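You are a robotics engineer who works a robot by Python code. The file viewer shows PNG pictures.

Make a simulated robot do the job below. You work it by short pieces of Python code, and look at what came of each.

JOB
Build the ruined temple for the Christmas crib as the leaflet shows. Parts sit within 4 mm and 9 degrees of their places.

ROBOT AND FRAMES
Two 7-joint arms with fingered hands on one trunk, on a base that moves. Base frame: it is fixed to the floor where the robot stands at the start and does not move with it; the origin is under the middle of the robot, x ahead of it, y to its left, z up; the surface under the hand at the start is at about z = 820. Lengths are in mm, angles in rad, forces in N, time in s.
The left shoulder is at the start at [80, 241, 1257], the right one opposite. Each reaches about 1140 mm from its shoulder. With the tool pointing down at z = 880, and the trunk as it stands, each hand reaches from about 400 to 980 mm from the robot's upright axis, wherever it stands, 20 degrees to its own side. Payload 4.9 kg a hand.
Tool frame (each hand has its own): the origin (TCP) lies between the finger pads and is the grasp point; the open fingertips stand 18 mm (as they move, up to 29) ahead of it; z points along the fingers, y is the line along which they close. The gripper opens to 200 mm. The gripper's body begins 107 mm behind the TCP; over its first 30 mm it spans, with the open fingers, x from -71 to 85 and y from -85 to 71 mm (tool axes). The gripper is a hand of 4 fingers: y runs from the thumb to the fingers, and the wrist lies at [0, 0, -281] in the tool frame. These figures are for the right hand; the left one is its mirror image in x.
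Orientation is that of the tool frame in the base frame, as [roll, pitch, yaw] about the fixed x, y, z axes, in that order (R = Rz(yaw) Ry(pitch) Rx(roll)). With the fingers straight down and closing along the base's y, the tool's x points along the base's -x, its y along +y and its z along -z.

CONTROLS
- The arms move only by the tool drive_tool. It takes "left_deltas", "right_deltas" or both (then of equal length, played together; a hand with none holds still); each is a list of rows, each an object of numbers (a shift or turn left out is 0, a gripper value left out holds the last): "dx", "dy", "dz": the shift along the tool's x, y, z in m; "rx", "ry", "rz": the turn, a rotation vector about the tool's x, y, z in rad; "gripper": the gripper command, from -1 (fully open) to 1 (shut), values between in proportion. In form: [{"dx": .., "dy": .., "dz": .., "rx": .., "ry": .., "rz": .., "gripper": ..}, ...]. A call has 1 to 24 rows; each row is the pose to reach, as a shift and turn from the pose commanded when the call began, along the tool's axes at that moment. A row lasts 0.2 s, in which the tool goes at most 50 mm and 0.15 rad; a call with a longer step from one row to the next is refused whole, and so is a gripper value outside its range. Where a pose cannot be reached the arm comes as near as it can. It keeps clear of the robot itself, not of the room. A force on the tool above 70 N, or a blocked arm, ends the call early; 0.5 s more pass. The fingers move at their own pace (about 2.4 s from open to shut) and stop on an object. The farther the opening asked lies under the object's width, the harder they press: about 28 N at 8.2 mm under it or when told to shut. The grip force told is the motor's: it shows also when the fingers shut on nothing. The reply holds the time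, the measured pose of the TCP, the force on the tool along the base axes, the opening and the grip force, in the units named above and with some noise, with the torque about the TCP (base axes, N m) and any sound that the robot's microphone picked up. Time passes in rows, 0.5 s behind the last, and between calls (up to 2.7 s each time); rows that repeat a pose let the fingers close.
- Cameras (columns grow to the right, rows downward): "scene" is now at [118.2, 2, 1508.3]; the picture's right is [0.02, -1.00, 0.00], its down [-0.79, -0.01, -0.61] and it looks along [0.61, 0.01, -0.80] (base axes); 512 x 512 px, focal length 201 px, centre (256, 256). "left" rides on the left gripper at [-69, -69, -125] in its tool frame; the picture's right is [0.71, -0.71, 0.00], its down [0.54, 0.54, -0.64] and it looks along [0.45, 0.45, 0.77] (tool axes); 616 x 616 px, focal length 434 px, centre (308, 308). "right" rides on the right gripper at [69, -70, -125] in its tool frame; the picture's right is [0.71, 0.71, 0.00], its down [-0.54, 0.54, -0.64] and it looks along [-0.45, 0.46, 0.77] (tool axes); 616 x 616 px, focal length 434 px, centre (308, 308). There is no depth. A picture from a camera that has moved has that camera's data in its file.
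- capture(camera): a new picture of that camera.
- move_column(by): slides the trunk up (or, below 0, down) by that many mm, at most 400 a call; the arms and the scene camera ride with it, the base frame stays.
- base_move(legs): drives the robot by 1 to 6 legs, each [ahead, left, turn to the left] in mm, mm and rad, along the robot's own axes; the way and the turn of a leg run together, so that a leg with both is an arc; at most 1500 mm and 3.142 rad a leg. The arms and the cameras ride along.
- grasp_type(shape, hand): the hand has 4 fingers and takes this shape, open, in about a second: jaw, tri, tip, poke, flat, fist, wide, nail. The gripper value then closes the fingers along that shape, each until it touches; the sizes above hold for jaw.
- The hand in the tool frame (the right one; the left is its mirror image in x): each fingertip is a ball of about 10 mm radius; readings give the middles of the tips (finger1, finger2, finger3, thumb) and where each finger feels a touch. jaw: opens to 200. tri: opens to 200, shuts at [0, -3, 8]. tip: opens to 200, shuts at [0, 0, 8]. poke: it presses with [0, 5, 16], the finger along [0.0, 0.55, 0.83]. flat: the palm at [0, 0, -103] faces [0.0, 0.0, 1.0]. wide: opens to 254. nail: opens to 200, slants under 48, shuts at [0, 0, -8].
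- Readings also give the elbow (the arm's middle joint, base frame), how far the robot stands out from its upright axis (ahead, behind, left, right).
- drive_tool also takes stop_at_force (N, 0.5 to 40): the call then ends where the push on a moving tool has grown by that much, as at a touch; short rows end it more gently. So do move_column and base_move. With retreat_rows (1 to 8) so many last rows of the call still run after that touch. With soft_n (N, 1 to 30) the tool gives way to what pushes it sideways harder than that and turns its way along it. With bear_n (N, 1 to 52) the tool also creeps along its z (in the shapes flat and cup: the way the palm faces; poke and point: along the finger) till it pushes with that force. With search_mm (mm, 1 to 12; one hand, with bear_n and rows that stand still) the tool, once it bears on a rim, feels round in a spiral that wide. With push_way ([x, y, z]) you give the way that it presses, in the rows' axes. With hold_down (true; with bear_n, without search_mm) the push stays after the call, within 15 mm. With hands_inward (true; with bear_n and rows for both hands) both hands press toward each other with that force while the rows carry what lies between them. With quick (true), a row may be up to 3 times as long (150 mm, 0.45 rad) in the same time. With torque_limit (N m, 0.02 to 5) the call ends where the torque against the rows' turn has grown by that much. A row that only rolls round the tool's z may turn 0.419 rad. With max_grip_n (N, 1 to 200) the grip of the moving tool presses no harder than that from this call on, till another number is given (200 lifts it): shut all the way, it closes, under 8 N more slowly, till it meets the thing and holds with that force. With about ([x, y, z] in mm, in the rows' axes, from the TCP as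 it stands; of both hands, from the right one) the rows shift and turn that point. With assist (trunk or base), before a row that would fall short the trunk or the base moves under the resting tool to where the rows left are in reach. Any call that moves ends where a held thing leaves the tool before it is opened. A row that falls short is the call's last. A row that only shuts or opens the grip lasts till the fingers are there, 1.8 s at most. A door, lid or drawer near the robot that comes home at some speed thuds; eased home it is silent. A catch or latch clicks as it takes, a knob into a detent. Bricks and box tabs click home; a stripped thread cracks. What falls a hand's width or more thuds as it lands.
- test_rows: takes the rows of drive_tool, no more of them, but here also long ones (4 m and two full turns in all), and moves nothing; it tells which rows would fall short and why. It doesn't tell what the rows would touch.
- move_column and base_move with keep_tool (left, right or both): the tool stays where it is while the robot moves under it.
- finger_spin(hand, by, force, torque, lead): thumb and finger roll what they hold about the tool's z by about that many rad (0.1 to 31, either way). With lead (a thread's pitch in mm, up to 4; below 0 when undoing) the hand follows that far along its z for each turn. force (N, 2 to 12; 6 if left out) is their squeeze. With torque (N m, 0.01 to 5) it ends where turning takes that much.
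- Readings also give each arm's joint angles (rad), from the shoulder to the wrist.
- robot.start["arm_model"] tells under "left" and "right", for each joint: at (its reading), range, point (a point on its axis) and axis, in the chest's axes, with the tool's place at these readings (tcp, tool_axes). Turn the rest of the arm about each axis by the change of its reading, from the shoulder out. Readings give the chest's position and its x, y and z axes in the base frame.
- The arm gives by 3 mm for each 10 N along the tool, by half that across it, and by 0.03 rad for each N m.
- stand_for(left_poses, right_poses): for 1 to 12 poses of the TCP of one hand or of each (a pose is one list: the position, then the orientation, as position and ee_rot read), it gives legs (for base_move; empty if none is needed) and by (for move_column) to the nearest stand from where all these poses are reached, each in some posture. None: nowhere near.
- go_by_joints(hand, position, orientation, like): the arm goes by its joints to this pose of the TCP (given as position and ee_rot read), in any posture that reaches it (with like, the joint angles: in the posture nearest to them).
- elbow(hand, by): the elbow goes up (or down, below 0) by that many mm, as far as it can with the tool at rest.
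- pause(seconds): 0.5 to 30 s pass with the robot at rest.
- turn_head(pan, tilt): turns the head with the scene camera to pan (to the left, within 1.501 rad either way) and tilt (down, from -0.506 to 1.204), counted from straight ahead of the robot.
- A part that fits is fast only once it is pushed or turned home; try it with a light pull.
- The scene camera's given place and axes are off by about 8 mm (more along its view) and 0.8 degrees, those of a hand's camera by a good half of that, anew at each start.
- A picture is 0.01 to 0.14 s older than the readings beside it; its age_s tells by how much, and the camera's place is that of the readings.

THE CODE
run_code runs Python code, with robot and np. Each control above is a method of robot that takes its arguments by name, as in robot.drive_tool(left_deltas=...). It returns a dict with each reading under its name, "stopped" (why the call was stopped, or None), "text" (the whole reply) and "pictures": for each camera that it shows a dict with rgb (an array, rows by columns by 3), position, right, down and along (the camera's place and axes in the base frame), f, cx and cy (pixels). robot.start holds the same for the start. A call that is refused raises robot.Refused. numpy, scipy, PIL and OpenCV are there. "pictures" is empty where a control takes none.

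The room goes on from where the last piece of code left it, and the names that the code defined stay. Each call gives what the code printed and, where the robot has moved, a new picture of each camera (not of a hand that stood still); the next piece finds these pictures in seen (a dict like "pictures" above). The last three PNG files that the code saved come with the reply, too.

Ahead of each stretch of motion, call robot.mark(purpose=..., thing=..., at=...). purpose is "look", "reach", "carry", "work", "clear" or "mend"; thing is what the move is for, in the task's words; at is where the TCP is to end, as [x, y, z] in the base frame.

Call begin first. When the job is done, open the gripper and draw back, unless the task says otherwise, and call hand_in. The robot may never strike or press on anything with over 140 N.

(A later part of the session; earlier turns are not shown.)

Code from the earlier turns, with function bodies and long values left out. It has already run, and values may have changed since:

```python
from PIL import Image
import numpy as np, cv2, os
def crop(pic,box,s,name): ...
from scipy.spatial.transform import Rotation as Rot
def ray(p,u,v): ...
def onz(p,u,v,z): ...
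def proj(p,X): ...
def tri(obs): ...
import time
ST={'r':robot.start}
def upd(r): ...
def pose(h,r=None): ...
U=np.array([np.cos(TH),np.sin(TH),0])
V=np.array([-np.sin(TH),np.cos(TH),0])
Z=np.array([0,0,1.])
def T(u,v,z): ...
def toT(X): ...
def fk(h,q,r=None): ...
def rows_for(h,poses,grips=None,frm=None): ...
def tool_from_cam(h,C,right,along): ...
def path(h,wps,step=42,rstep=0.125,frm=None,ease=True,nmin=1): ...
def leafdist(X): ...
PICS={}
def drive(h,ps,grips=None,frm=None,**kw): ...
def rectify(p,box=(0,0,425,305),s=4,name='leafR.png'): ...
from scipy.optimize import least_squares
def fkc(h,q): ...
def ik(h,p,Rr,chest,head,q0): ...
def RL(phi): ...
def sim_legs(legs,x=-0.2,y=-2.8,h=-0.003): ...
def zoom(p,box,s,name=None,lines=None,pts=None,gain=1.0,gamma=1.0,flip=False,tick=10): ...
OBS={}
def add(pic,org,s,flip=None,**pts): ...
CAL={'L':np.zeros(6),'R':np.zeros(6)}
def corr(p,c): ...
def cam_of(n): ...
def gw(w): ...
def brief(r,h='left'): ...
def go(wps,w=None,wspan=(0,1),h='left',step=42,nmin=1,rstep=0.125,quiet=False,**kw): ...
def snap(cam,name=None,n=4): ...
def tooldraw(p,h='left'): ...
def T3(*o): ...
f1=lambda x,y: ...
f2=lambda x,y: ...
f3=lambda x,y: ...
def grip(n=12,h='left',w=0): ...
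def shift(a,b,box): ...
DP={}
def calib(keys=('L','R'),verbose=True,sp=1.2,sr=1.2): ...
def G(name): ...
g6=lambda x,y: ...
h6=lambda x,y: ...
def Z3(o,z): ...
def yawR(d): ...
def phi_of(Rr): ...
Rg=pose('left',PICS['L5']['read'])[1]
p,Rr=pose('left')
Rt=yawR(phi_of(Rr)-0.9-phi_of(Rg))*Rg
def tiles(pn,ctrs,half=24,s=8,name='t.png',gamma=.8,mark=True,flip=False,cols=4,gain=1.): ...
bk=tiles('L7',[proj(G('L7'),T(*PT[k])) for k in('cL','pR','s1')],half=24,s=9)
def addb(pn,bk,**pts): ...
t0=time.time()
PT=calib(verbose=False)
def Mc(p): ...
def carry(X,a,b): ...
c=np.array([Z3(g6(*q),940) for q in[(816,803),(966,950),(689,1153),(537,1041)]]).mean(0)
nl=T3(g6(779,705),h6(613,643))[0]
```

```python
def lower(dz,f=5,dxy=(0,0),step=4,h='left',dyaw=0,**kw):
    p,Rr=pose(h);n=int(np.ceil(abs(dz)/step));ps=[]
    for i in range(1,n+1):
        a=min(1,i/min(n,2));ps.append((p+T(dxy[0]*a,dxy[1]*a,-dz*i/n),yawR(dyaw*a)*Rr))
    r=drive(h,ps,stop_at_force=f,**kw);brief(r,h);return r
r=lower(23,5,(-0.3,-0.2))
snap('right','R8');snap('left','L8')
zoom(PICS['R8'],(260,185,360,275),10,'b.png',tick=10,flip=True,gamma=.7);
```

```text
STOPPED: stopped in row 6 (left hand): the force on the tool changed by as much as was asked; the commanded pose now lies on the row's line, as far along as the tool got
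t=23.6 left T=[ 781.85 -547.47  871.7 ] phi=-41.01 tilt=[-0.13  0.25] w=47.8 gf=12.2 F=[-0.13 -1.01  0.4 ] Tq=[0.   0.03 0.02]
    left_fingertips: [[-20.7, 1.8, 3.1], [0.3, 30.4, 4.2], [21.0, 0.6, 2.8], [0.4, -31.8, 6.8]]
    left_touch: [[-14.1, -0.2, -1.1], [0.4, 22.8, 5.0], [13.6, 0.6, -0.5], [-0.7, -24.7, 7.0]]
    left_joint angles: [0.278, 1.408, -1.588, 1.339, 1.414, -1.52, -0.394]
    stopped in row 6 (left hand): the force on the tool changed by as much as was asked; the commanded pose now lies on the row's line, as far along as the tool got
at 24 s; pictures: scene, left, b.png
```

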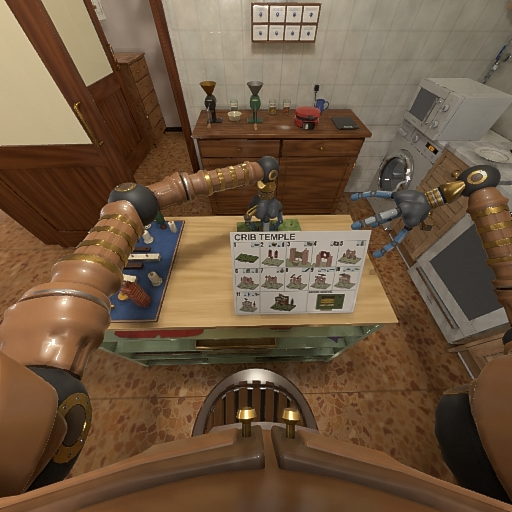

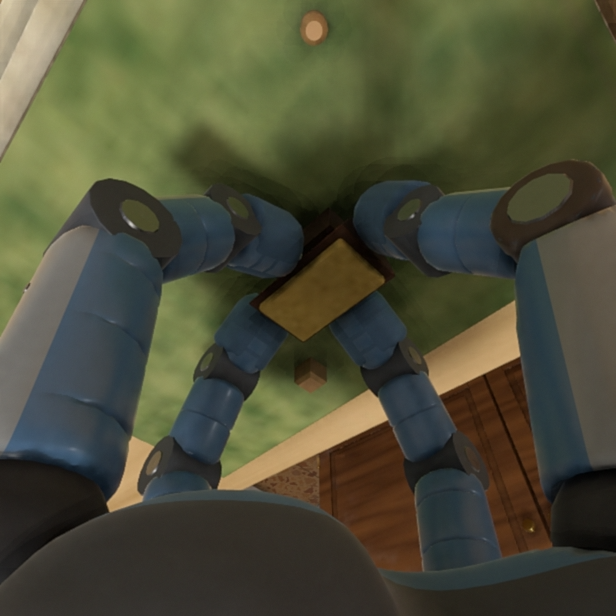

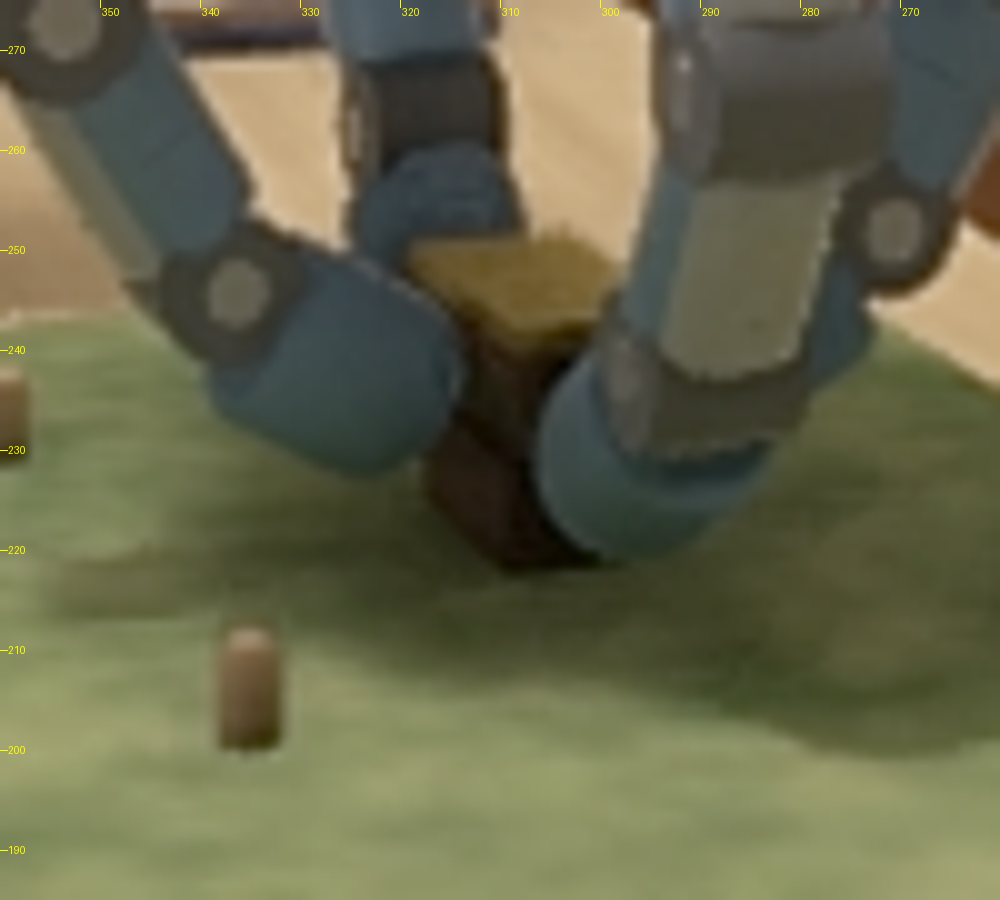

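```python
def reg(pn,pts,sp=1.5,sr=1.2,sig=.4):
    """register a picture on known table-frame points {name or xyz: (u,v)}"""
    k=cam_of(pn)
    def f(x):
        c=corr(PICS[pn],CAL[k]+x)
        return np.r_[np.concatenate([(proj(c,T(*(PT[a] if isinstance(a,str) else a)))-uv)/sig for a,uv in pts.items()]),x/([sp]*3+[sr]*3)]
    s=least_squares(f,np.zeros(6));DP[pn]=s.x
    print(pn,'dpos',toT(G(pn)['position']-corr(PICS[pn],CAL[k])['position']),'drot',s.x[3:],'res',(s.fun[:-6]*sig).round(1))
def regR(pn,ref='R6',box=(150,105,380,160)):
    """side camera: carry the registration over from a reference picture by the shift of the base plate's near edge"""
    d=shift(ref,pn,box);A=G(ref);PICS[pn].update({k:PICS[ref][k] for k in('position','right','down','along')})
    DP[pn]=DP[ref].copy();pts={k:proj(A,T(*PT[k]))+d for k in('FR','BR','cL','pL','cR','tr')}
    def f(x):
        c=corr(PICS[pn],CAL['R']+DP[ref]+x);return np.r_[np.concatenate([(proj(c,T(*PT[a]))-uv)/.15 for a,uv in pts.items()]),x]
    DP[pn]=DP[ref]+least_squares(f,np.zeros(6)).x;return d
print(regR('R8'),proj(G('R8'),T(773.4,-563.8,842.7)))
zoom(PICS['L1'],(300,195,390,320),10,'a.png',gamma=.7);zoom(PICS['R6'],(320,265,500,355),8,'b.png',flip=True,gamma=.8);zoom(PICS['L2'],(340,280,440,415),9,'c.png',gamma=.8);
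```

```text
[0.11 0.2 ] [308.37 216.34]
at 24 s; pictures: a.png, b.png, c.png
```

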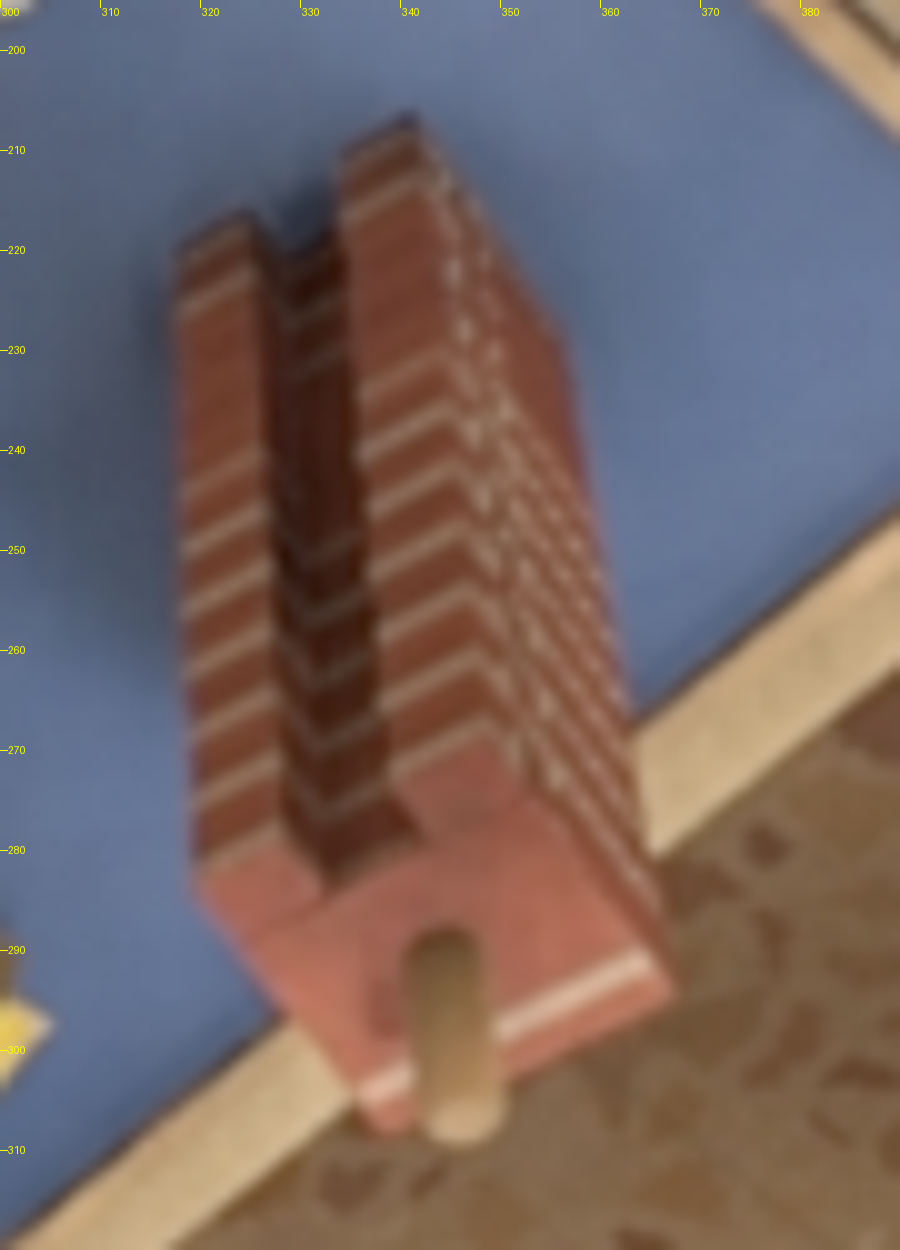

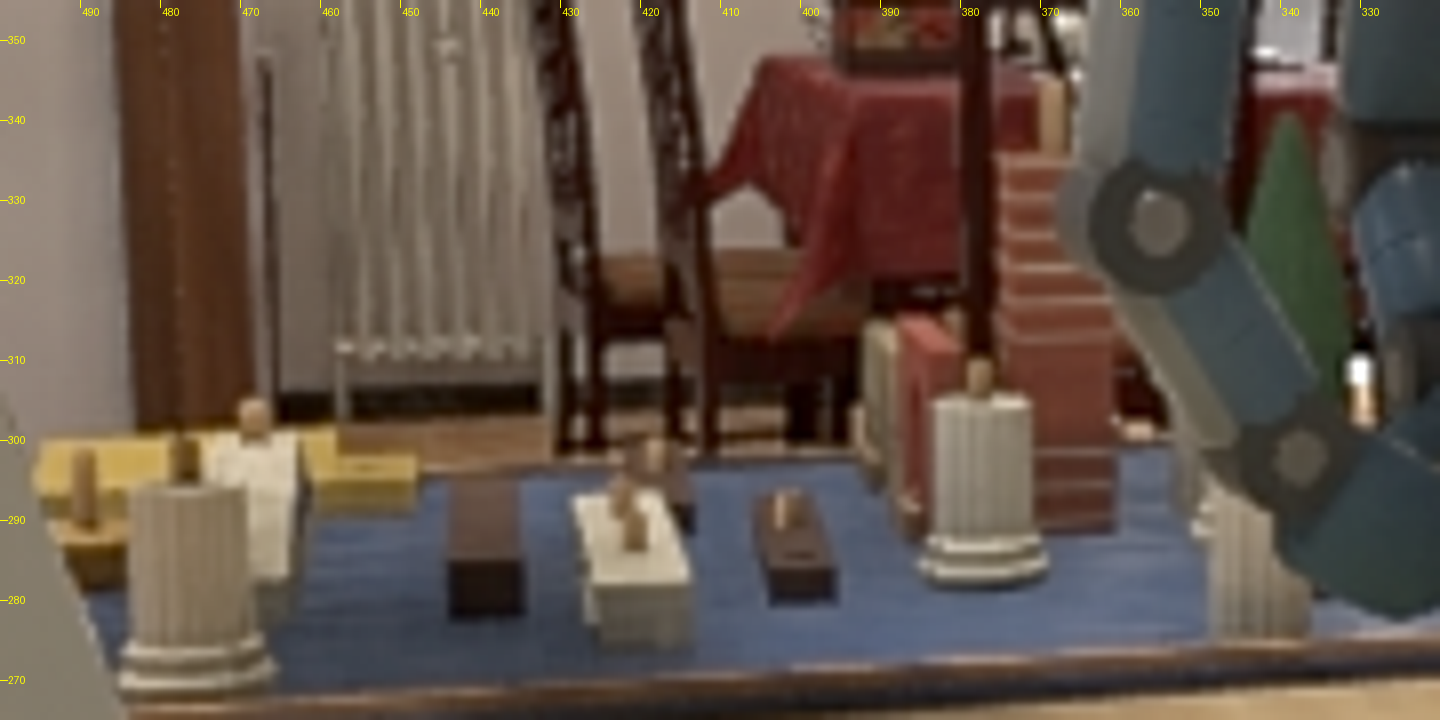

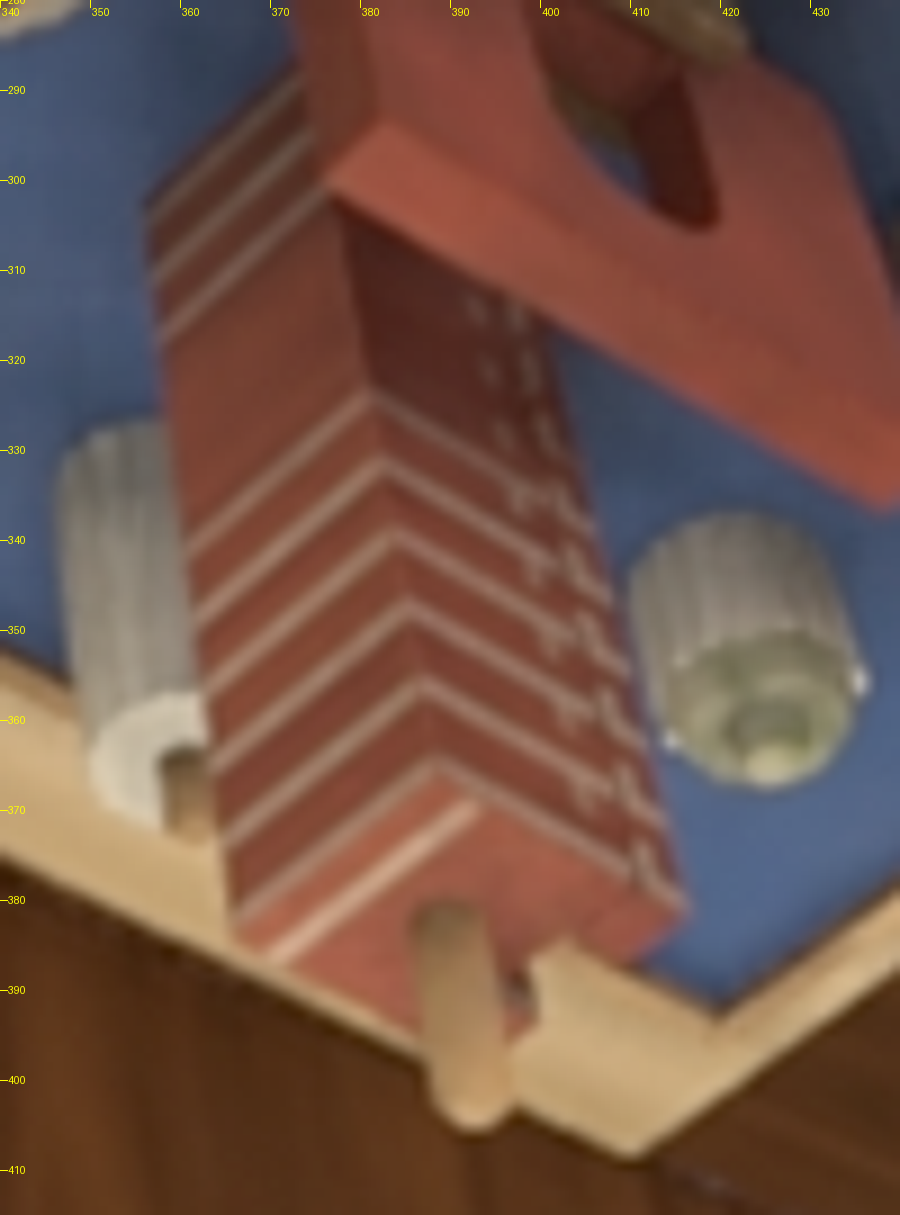

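```python
hb=lambda x,y:('R6',320+(1440-x)/8,265+(720-y)/8);lc=lambda x,y:('L2',340+x/9,280+y/9);la=lambda x,y:('L1',300+x/10,195+y/10)
print('peg top',T3(lc(473,1112),hb(1050,80)),'corner',T3(lc(437,760),hb(1002,163)),'bottom FR',T3(lc(142,203),hb(1116,533)))
for z in(950,):
    print('B',[Z3(lc(*q),z) for q in[(437,760),(230,933),(640,870),(690,908),(632,963),(448,922)]])
    print('F',[Z3(la(*q),z) for q in[(197,882),(282,835),(390,778),(485,732),(545,800),(678,995),(385,1143),(240,950),(442,958),(325,897),(425,845)]])
print('F bottom',[Z3(la(*q),829) for q in[(172,250),(247,207),(335,152),(415,110),(565,338)]])
print('colB',T3(('L2',339,279),hb(979,360)),'colC',T3(('L1',292.5,189.3),hb(184,440)),'tree',T3(('L2',242,373),hb(1290,113)))
```

```text
peg top (array([794.9 ,  54.87, 973.7 ]), np.float64(2.2)) corner (array([777.  ,  38.82, 948.42]), np.float64(2.3)) bottom FR (array([810.88,  40.09, 826.5 ]), np.float64(0.9))
B [array([778.87,  38.44, 950.  ]), array([811.28,  38.65, 950.  ]), array([779.13,  66.62, 950.  ]), array([780.44,  75.01, 950.  ]), array([790.36,  76.26, 950.  ]), array([796.71,  56.04, 950.  ])]
F [array([481.01, -93.59, 950.  ]), array([ 479.02, -102.79,  950.  ]), array([ 476.33, -114.04,  950.  ]), array([ 473.68, -123.44,  950.  ]), array([ 464.24, -121.95,  950.  ]), array([ 438.51, -114.97,  950.  ]), array([445.72, -83.2 , 950.  ]), array([472.56, -90.6 , 950.  ]), array([ 458.02, -102.85,  950.  ]), array([ 471.11, -100.44,  950.  ]), array([ 468.6 , -110.94,  950.  ])]
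F bottom [array([481.25, -92.64, 829.  ]), array([ 478.78, -102.36,  829.  ]), array([ 476.31, -113.99,  829.  ]), array([ 473.42, -123.7 ,  829.  ]), array([ 440.11, -115.37,  829.  ])]
colB (array([758.76, -29.41, 893.92]), np.float64(1.1)) colC (array([ 543.56, -124.54,  892.46]), np.float64(0.7)) tree (array([844.53, -72.72, 969.03]), np.float64(1.0))
at 24 s; pictures: none, as the robot has not moved
```

```python
def release(w,up=30,thing='',h='left',step=20,n0=1):
    p,Rr=pose(h);robot.mark(purpose='clear',thing=thing,at=(p+Z*up).tolist())
    ps,_=path(h,[(p+Z*up,Rr)],step=step)
    ps=[(p,Rr)]*n0+ps;r=drive(h,ps,[gw(w)]+[None]*(len(ps)-1));ST['w'+h]=w;brief(r,h);return r
r=release(64,45,'manger')
snap('right','R9');snap('left','L9');print(regR('R9'))
zoom(PICS['R9'],(225,195,385,385),7,'b.png',tick=10,flip=True,gamma=.7,pts=[proj(G('R9'),T(772.9,-563.8,842.7))]+[proj(G('R9'),pose('left')[0]+pose('left')[1].apply(c)) for c in r['left_fingertips']]);
```

```text
t=26.4 left T=[ 781.47 -547.34  917.7 ] phi=-41.01 tilt=[-0.13  0.25] w=62.4 gf=0.0 F=[0.38 0.19 0.2 ] Tq=[-0.01 -0.04 -0.02]
    left_fingertips: [[-41.9, -0.2, 9.0], [0.3, 41.5, 7.4], [42.6, 0.1, 7.8], [0.1, -40.9, 7.9]]
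    left_joint angles: [0.284, 1.449, -1.539, 1.363, 1.442, -1.58, -0.386]
[0.16 0.07]
at 26 s; pictures: scene, left, b.png
```

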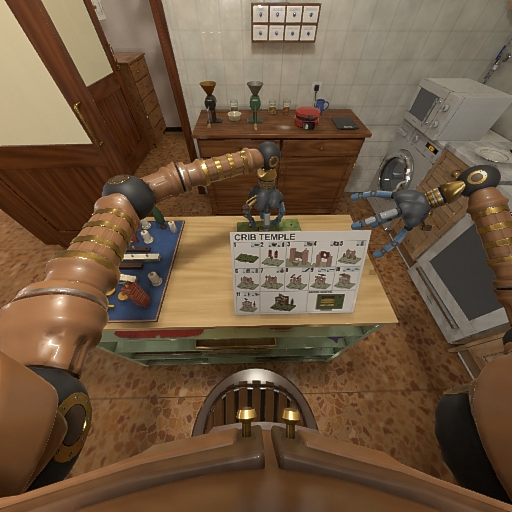

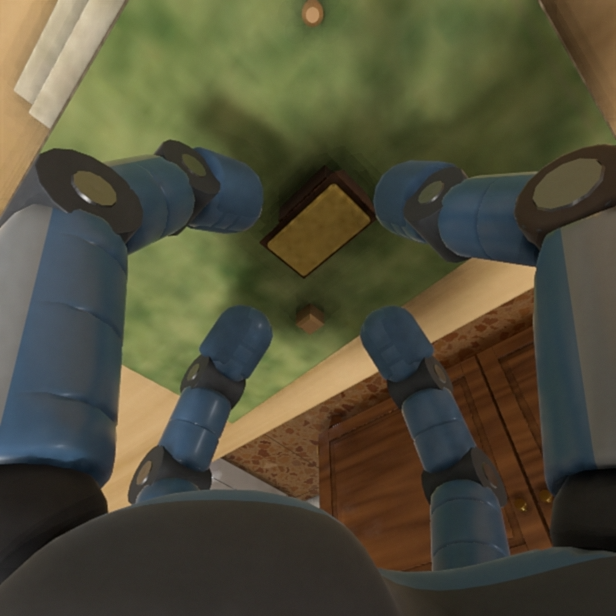

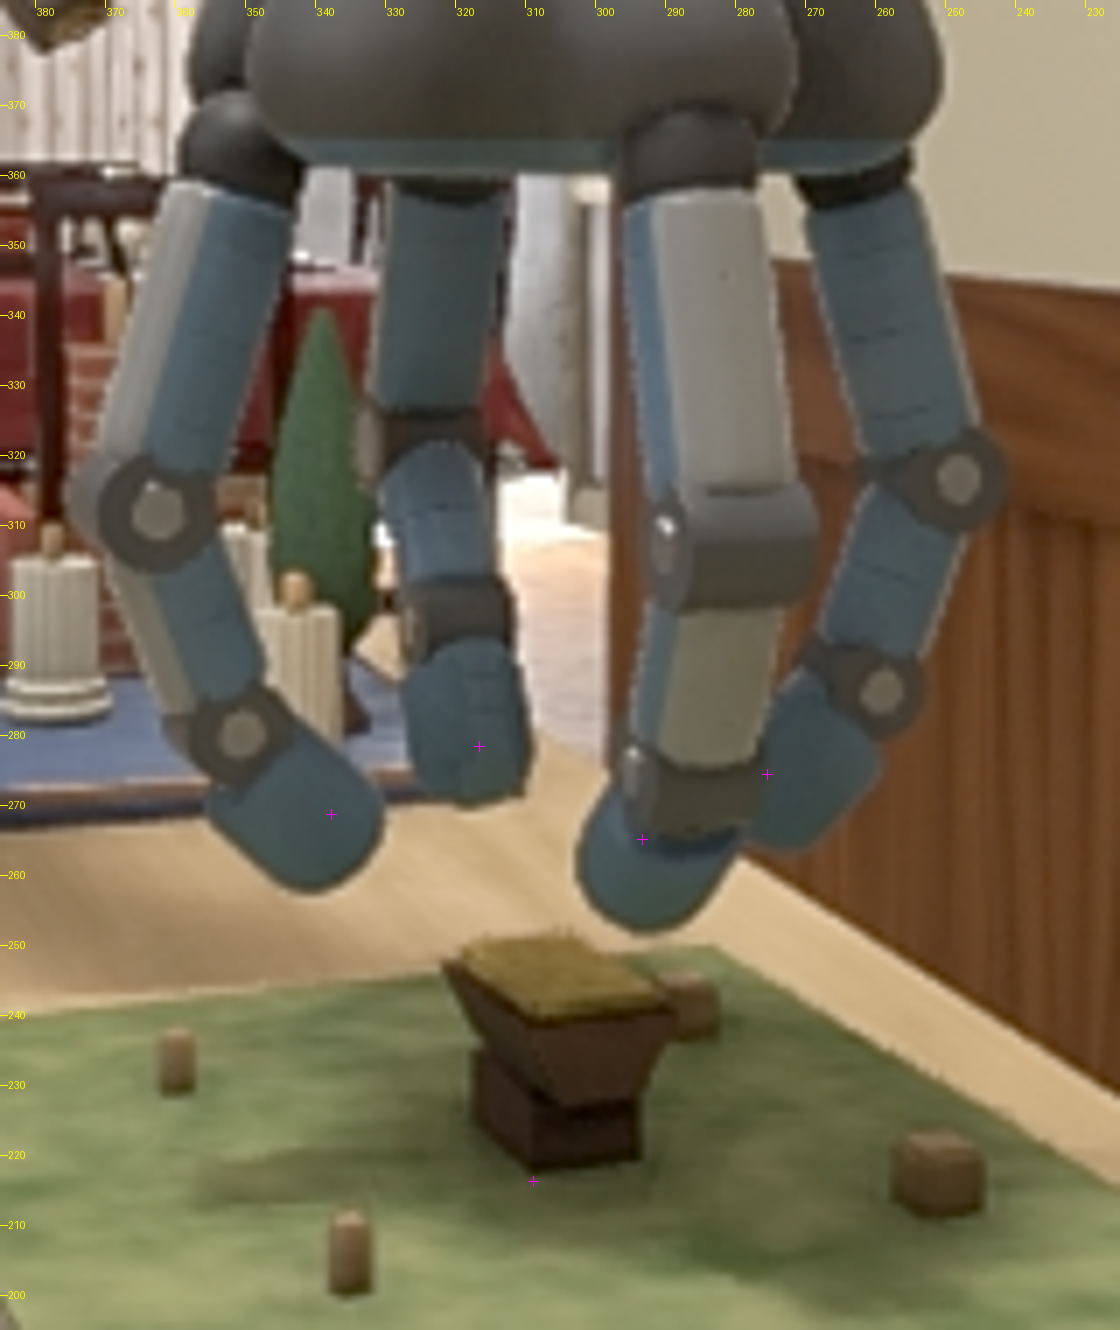

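```python
h3=lambda x,y:('R3',145+(1540-x)/5.5,100+(880-y)/5.5)
def zat(o,uv):
    """height at which a picture ray passes over table-frame point uv, and the miss"""
    oo,d=ray(G(o[0]),o[1],o[2]);oo=toT(oo);d=toT(d);t=((np.array(uv[:2])-oo[:2])@d[:2])/(d[:2]@d[:2]);X=oo+t*d
    return round(X[2],1),round(float(np.cross(np.r_[d[:2],0]/np.linalg.norm(d[:2]),np.r_[X[:2]-np.array(uv[:2]),0])[2]),1)
print(zat(h3(616,511),PT['cR'][:2]+[-1,-3.6]),zat(h3(497,334),PT['cM'][:2]+[-1,-3.6]),zat(h3(948,272),PT['pR'][:2]+[-5.5,-6.5]),zat(h3(643,220),PT['mg'][:2]+[-5.5,-6.5]))
h9=lambda x,y:('R9',225+(1120-x)/7,195+(1330-y)/7)
print(zat(h9(533,1171),PT['mg'][:2]+[-8.7,-16.8]),zat(h9(641,1159),PT['mg'][:2]+[11.4,-15]),zat(h9(471,1120),PT['mg'][:2]+[-11.4,15]))
bk=tiles('L9',[proj(G('L9'),T(*PT[k])) for k in('cL','pR','s1','s2')],half=20,s=9)
zoom(PICS['L9'],(250,155,390,290),8,'a.png',gamma=.7);
```

```text
(np.float64(844.0), 0.2) (np.float64(843.6), -0.3) (np.float64(843.8), -0.1) (np.float64(844.0), -0.2)
(np.float64(844.6), 0.4) (np.float64(844.2), -0.4) (np.float64(843.9), 0.5)
at 26 s; pictures: t.png, a.png
```

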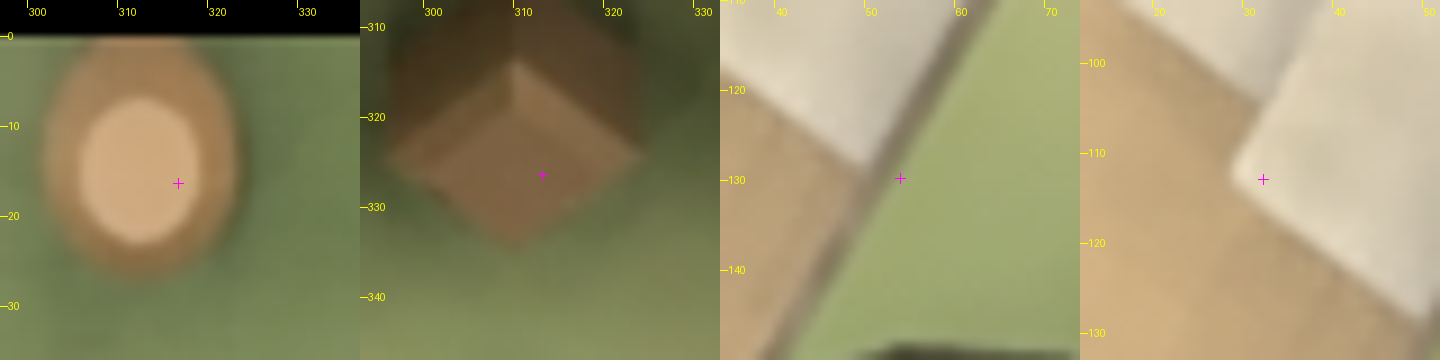

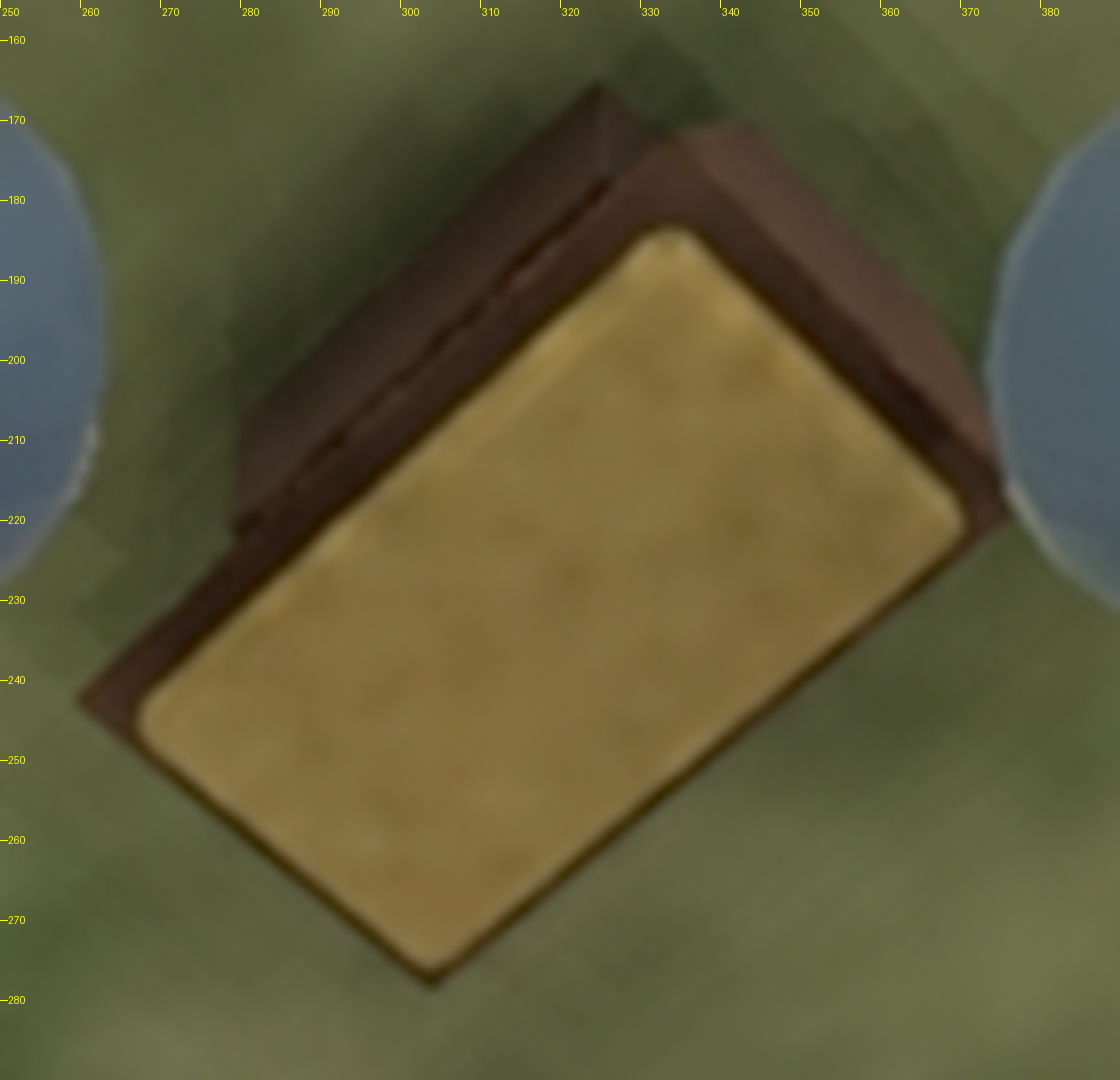

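```python
addb('L9',bk,cL=(139,170),pR=(514,176),s1=(868,172),s2=(1230,176))
lz=lambda x,y:('L2',150+x/4,210+y/4)
OBS['tPB']={'L2':lc(473,1112)[1:],'R6':hb(1050,80)[1:]};OBS['tB']={'L2':(339,279),'R6':hb(979,360)[1:]};OBS['tC']={'L1':(292.5,189.3),'R6':hb(184,440)[1:]};OBS['tT']={'L2':(242,373),'R6':hb(1290,113)[1:]}
PT=calib(verbose=False)
for k in('aFR','aNR','aNL','aFL','b1R','b1L','b2R','b2L','kFL','kNL','pFL','pNL','pFR','pNR','rF','rN','rFR','rFL','rNL','rNR','tPB','tB','tC','tT','cL','cM','cR','pL','pR','tr','mg'): print(k,PT[k].round(1),end='; ')
print()
for k,q,z in[('drum1',(255,240),893),('colA',(662,565),893),('drum2',(848,645),893),('stump',(1100,612),865),('tree',(432,262),829),('winNR',(930,326),891),('winFR',(905,358),891),('winFL',(1157,508),891),('winNL',(1181,484),891),('stNR',(1218,480),878),('stFR',(1199,500),878),('stFL',(1408,625),878),('stNL',(1429,606),878)]: print(k,Z3(lz(*q),z).round(1),end='; ')
print()
for k,q,z in[('cap1',(805,1183),868),('cap2',(983,1097),868),('star',(1000,1215),835)]: print(k,Z3(f1(*q),z).round(1),end='; ')
```

```text
L [-3.06  3.18 -2.69  3.99 -5.7  -2.47] +- [0.9  1.59 1.56 2.6  2.35 1.84]
R [-1.35  0.46  0.27  0.58 -0.25 -4.91] +- [1.4  1.83 1.79 2.01 1.86 1.94]
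aFR [ 670.1 -104.8  847. ]; aNR [ 644.2 -105.1  846.8]; aNL [642.  45. 848.]; aFL [668.5  45.5 847.3]; b1R [705.  -37.4 838.9]; b1L [708.6  70.7 837.7]; b2R [671.5  85.8 839.2]; b2L [672.6 192.1 840.2]; kFL [625.9  96.6 843.9]; kNL [605.1  97.7 843.1]; pFL [562.6 113.4 841.3]; pNL [539.2 112.8 842.6]; pFR [561.9 -41.1 836.4]; pNR [537.5 -41.1 836. ]; rF [577.3 166.5 841.9]; rN [467.  167.1 841.1]; rFR [593.1 140.3 839.8]; rFL [593.7 193.6 841. ]; rNL [449.8 193.4 841.9]; rNR [449.5 141.4 839.7]; tPB [796.   54.4 974.8]; tB [759.5 -29.9 895.3]; tC [ 544.6 -125.2  894.8]; tT [845.6 -73.  969.8]; cL [ 721.3 -497.2  856.4]; cM [ 730.  -606.5  856.9]; cR [ 731.7 -689.6  856.8]; pL [ 827.7 -488.9  856.2]; pR [ 836.5 -597.9  856.5]; tr [ 836.  -681.   856.4]; mg [ 782.4 -547.2  856.7]; 
drum1 [ 818.7 -128.3  893. ]; colA [850.3   8.9 893. ]; drum2 [846.   69.5 893. ]; stump [814.1 143.  865. ]; tree [843.4 -73.6 829. ]; winNR [749.3  14.9 891. ]; winFR [760.2  16.5 891. ]; winFL [760.3 102.7 891. ]; winNL [750.7 101.5 891. ]; stNR [750.7 119.8 878. ]; stFR [758.7 121.2 878. ]; stFL [758.4 206.6 878. ]; stNL [749.8 205.1 878. ]; 
cap1 [501.7  35.3 868. ]; cap2 [482.9 -24.9 868. ]; star [434.9  27.  835. ];
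at 26 s; pictures: none, as the robot has not moved
```

```python
# obstacles: name -> (u,v,half_u,half_v,yaw_deg,z0,z1,round)
OB=dict(pierF=(460,-103,19,17,-13.5,828,950,0),pierFpeg=(458,-103,4,4,0,950,975,1),pierB=(795,57,17,19,0,828,950,0),pierBpeg=(796,55,4,4,0,950,975,1),
 colA=(850,9,15,15,0,828,895,1),colB=(759.5,-30,15,15,0,828,895,1),colC=(544.6,-125,15,15,0,828,895,1),drum1=(819,-128,14,14,0,828,895,1),drum2=(846,69.5,14,14,0,828,895,1),stump=(814,143,14,14,0,828,868,1),
 tree=(844.5,-73,17,17,0,828,970,1),window=(755,59,5,44,0,828,891,0),stone=(754.5,163,5,44,0,828,879,0),beam1=(706.8,16.6,9.5,64,-1.9,828,839,0),beam2=(672,139,9.5,64,-.5,828,839,0),
 arch=(656.2,-29.8,13,75,.7,828,847.5,0),back=(615.5,26.5,11,70,0,828,843.5,0),ped=(550.3,36,12.5,77,-.4,828,868,0),roof=(521.5,167,72,27,0,828,848,0),cap1=(502,35,18,18,0,828,868,1),cap2=(483,-25,18,18,0,828,868,1),star=(435,17,9,36,0,828,885,0),
 base=(772.5,-577.5,99,148,4.9,820,844,0),manger=(782.4,-547.2,14,24,4.9,844,876,0),tray=(647,20,255,190,0,820,829,0))
def obdist(XT,o):
    u,v,a,b,y,z0,z1,rd=o;c,s=np.cos(np.radians(y)),np.sin(np.radians(y))
    du,dv=XT[:,0]-u,XT[:,1]-v
    if rd: dh=np.hypot(du,dv)-a
    else:
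        x=np.abs(c*du+s*dv)-a;yv=np.abs(-s*du+c*dv)-b;dh=np.hypot(np.maximum(x,0),np.maximum(yv,0))+np.minimum(np.maximum(x,yv),0)
    dz=np.maximum(XT[:,2]-z1,z0-XT[:,2])
    return np.hypot(np.maximum(dh,0),np.maximum(dz,0))+np.minimum(np.maximum(dh,dz),0)
def hand_spheres(w,left=True):
    rt=w/2+10;dip=rt+22-max(rt-42,0)*.42;pip=71+(rt-22)*.45-max(rt-42,0)*.2
    J=np.array([[rt+2,10,12.5],[dip,-8,12.5],[pip,-45,13.5],[59,-107,14]]);S=[]
    for i in range(3):
        for t in np.linspace(0,1,4,endpoint=False): S.append(J[i]*(1-t)+J[i+1]*t)
    S=np.array(S);out=[]
    for a in(0,90,180,270): out+=[[r*np.cos(np.radians(a)),r*np.sin(np.radians(a)),z,q] for r,z,q in S]
    for a in range(0,360,30): out.append([48*np.cos(np.radians(a)),48*np.sin(np.radians(a)),-130,27])
    out+=[[0,0,-130,27],[-69 if left else 69,-69,-135,26],[0,0,-200,50],[0,0,-281,60]]
    return np.array(out)
def clear(ps,ws,skip=(),held=None,top=3,HS=None):
    best={};pr,Rr=pose('right');H=hand_spheres(200,False);RH=pr+Rr.apply(H[:,:3]);Rr_=H[:,3]
    ws=np.broadcast_to(ws,len(ps)) if np.ndim(ws)==0 else ws
    for i,((p,Rl),w) in enumerate(zip(ps,ws)):
        S=(HS or hand_spheres)(w)
        if held is not None: S=np.r_[S,held]
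        X=p+Rl.apply(S[:,:3]);XT=toT(X)
        ds={k:(obdist(XT,o)-S[:,3]).min() for k,o in OB.items() if k not in skip}
        ds['leaflet']=(leafdist(X)-S[:,3]).min();ds['righthand']=(np.linalg.norm(X[:,None]-RH[None],axis=2)-S[:,3][:,None]-Rr_[None]).min()
        for k,d in ds.items():
            if k not in best or d<best[k][0]: best[k]=(round(float(d),1),i)
    b=sorted(best.items(),key=lambda t:t[1][0]);print('clearance',b[:top],'rows',len(ps));return b[0][1][0]
def plan(wps,w=None,wspan=(0,1),skip=(),held=None,frm=None,w0=None,test=True,HS=None,**kw):
    ps,_=path('left',wps,frm=frm,**kw);w0=w0 or ST['wleft'];n=len(ps)
    ws=np.full(n,w0) if w is None else w0+(w-w0)*np.clip((np.arange(1,n+1)/n-wspan[0])/(wspan[1]-wspan[0]),0,1)
    d=clear(ps,ws,skip,held,HS=HS)
    if test and frm is None:
        t=robot.test_rows(left_deltas=rows_for('left',ps))['text'].split('\n')[0]
        if 'every row' not in t: print(t);return -99
    return d
wp=[(T(765,-440,980),RL(-30)),(T(660,-230,1025),RL(0)),(T(490,-115,1025),RL(27)),(T(459,-103,1000),RL(31.5))]
d=plan(wp);assert d>10
robot.mark(purpose='reach',thing='brick pier',at=T(459,-103,922).tolist())
r=go(wp);snap('left','L10');zoom(PICS['L10'],(230,90,410,300),6,'a.png',gamma=.8);
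```

```text
clearance [('pierFpeg', (25.9, 14)), ('manger', (32.1, 0)), ('pierF', (34.2, 15))] rows 16
t=30.1 left T=[ 459.64 -102.37 1001.2 ] phi=31.47 tilt=[-0.24 -0.12] w=62.4 gf=0.1 F=[ 0.1   0.28 -0.8 ] Tq=[-0.    0.02  0.  ]
    left_fingertips: [[-41.9, -0.2, 9.0], [0.3, 41.5, 7.4], [42.6, 0.1, 7.8], [0.1, -40.9, 7.9]]
    left_joint angles: [1.607, 1.524, -1.491, 2.438, 1.604, -1.658, 0.632]
at 30 s; pictures: scene, left, a.png
```

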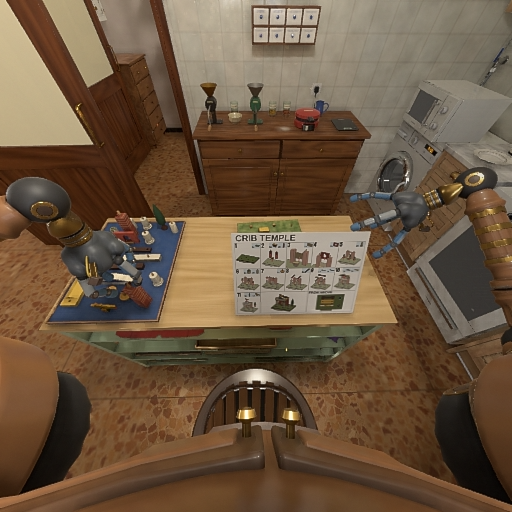

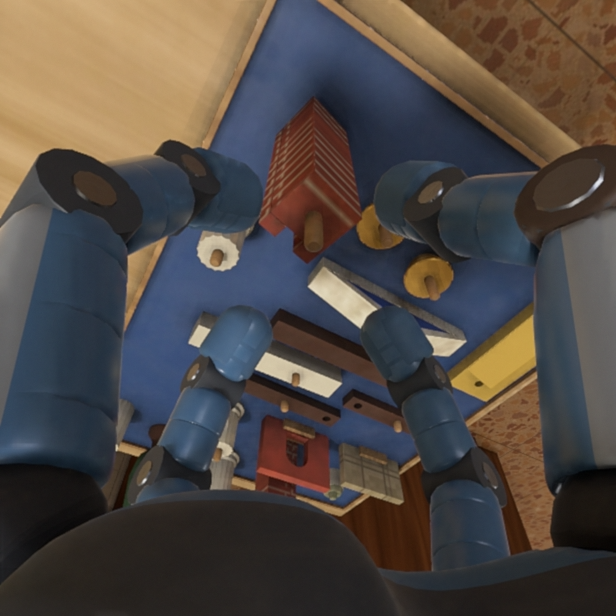

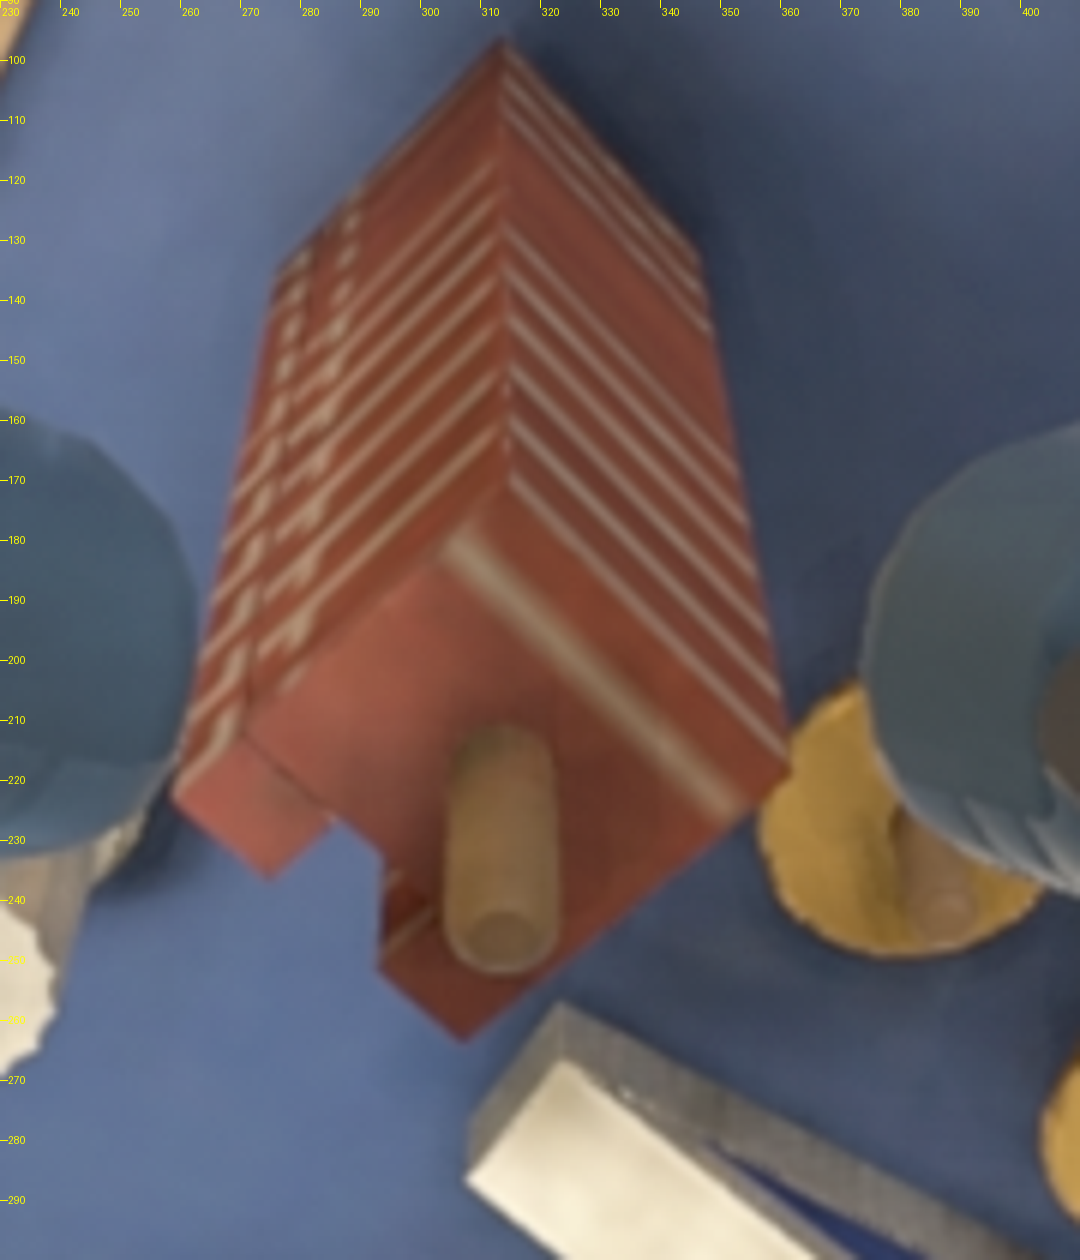

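```python
add('L10',(230,90),6,fNR=(510,478),fNL=(792,770),fRo=(170,797),fRi=(270,881),fLi=(375,968),fLo=(462,1044),fT=(502,940),fbNR=(505,35),pNR=(565,1060),pFR=(466,1180))
add('L1',(300,195),10,fNR=(678,995),fNL=(385,1143),fRo=(485,732),fRi=(390,778),fLi=(282,835),fLo=(197,882),fT=(463,1120),fbNR=(565,338))
PT=calib(verbose=False)
F={k:PT[k] for k in PT if k[0]=='f'}
back=(F['fNR']+F['fNL'])/2;front=(F['fRo']+F['fLo'])/2;e1=(front-back)[:2];e2=(F['fNL']-F['fNR']+F['fLo']-F['fRo'])[:2]
ang=(np.degrees(np.arctan2(e1[1],e1[0]))+np.degrees(np.arctan2(e2[1],e2[0]))-90)/2;print(ang)
for k,x in F.items(): print(k,x,yawR(-ang).apply(x-F['fT']))
print(DP['L10'],toT(G('L10')['position']-corr(PICS['L10'],CAL['L'])['position']),PT['pNR'],PT['pFR'])
```

```text
L [-2.53  3.62 -2.47  5.92 -6.15 -3.27] +- [0.76 1.6  1.55 2.47 1.88 1.64]
R [-1.55  0.71  0.33  0.89 -0.21 -4.71] +- [1.39 1.83 1.79 1.91 1.8  1.9 ]
-14.264474291405378
fNR [ 438.56 -114.55  950.46] [-16.29 -15.83 -24.69]
fNL [446.52 -84.03 951.48] [-16.09  15.71 -23.66]
fRo [ 473.59 -123.31  950.52] [ 19.82 -15.69 -24.63]
fRi [ 476.11 -113.48  950.21] [ 19.84  -5.54 -24.93]
fLi [ 478.79 -102.32  950.17] [ 19.69   5.94 -24.98]
fLo [481.02 -93.02 950.62] [ 19.56  15.5  -24.53]
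fT [ 458.25 -103.22  975.15] [0. 0. 0.]
fbNR [ 439.01 -113.91  826.42] [ -16.01  -15.1  -148.73]
[ 1.51 -0.89 -0.09  0.85  0.04  0.04] [-1.42  0.9  -0.51] [538.97 -42.93 840.91] [563.05 -43.14 840.96]
at 30 s; pictures: none, as the robot has not moved
```

```python
MNT=np.array([-69.6,-69.4,-125.8])
def true_tcp(pn):
    """TCP in the picture's own (registered) frame"""
    c=PICS[pn];Rr=pose('left',c['read'])[1]
    return toT(c['position']+Mc(c)@DP.get(pn,np.zeros(6))[:3]-Rr.apply(MNT))
for n in('L4','L5','L6','L7','L8','L9','L10'):
    p,Rr=pose('left',PICS[n]['read']);print(n,Rr.inv().apply(PICS[n]['position']-p))
def aim(pn,tg):
    """reading-frame point that brings the true TCP to table point tg"""
    return pose('left')[0]+T(*(np.array(tg)-true_tcp(pn)))
wp=[(aim('L10',(459.3,-103.5,922)),RL(30.7))];plan(wp,step=28)
r=go(wp,step=28)
r=grip(15);snap('left','L11');zoom(PICS['L11'],(190,120,450,420),4.5,'a.png',gamma=.8,tick=20);
```

```text
L4 [ -68.78  -70.59 -127.18]
L5 [ -68.86  -70.48 -127.18]
L6 [ -66.94  -70.32 -126.4 ]
L7 [ -67.65  -68.59 -125.98]
L8 [ -68.99  -68.99 -126.65]
L9 [ -70.02  -69.09 -124.94]
L10 [ -68.71  -68.58 -124.15]
clearance [('pierF', (12.3, 3)), ('colC', (20.6, 3)), ('pierFpeg', (25.7, 1))] rows 4
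t=31.9 left T=[ 458.81 -104.2   923.1 ] phi=30.84 tilt=[ 0.09 -0.02] w=62.4 gf=0.1 F=[-0.5   0.38  0.3 ] Tq=[0. 0. 0.]
    left_fingertips: [[-41.9, -0.2, 9.0], [0.3, 41.5, 7.4], [42.6, 0.1, 7.8], [0.1, -40.9, 7.9]]
    left_joint angles: [1.618, 1.442, -1.67, 2.433, 1.408, -1.6, 0.611]
t=33.6 left T=[ 458.94 -104.14  922.7 ] phi=30.84 tilt=[-0.03  0.01] w=28.9 gf=10.4 F=[0.38 0.19 0.7 ] Tq=[0.02 0.   0.02]
    left_mean force: [-0.09, 0.04, 0.4]
    left_fingertips: [[-22.4, 0.4, 9.1], [-0.1, 25.6, 8.4], [23.4, -0.1, 8.4], [-0.3, -23.7, 8.7]]
    left_touch: [[-15.5, 0.0, 9.3], [-0.6, 19.9, 8.4], [16.7, -0.1, 8.5], [0.0, -16.6, 8.1]]
    left_joint angles: [1.618, 1.442, -1.672, 2.433, 1.408, -1.6, 0.611]
at 34 s; pictures: scene, left, a.png
```

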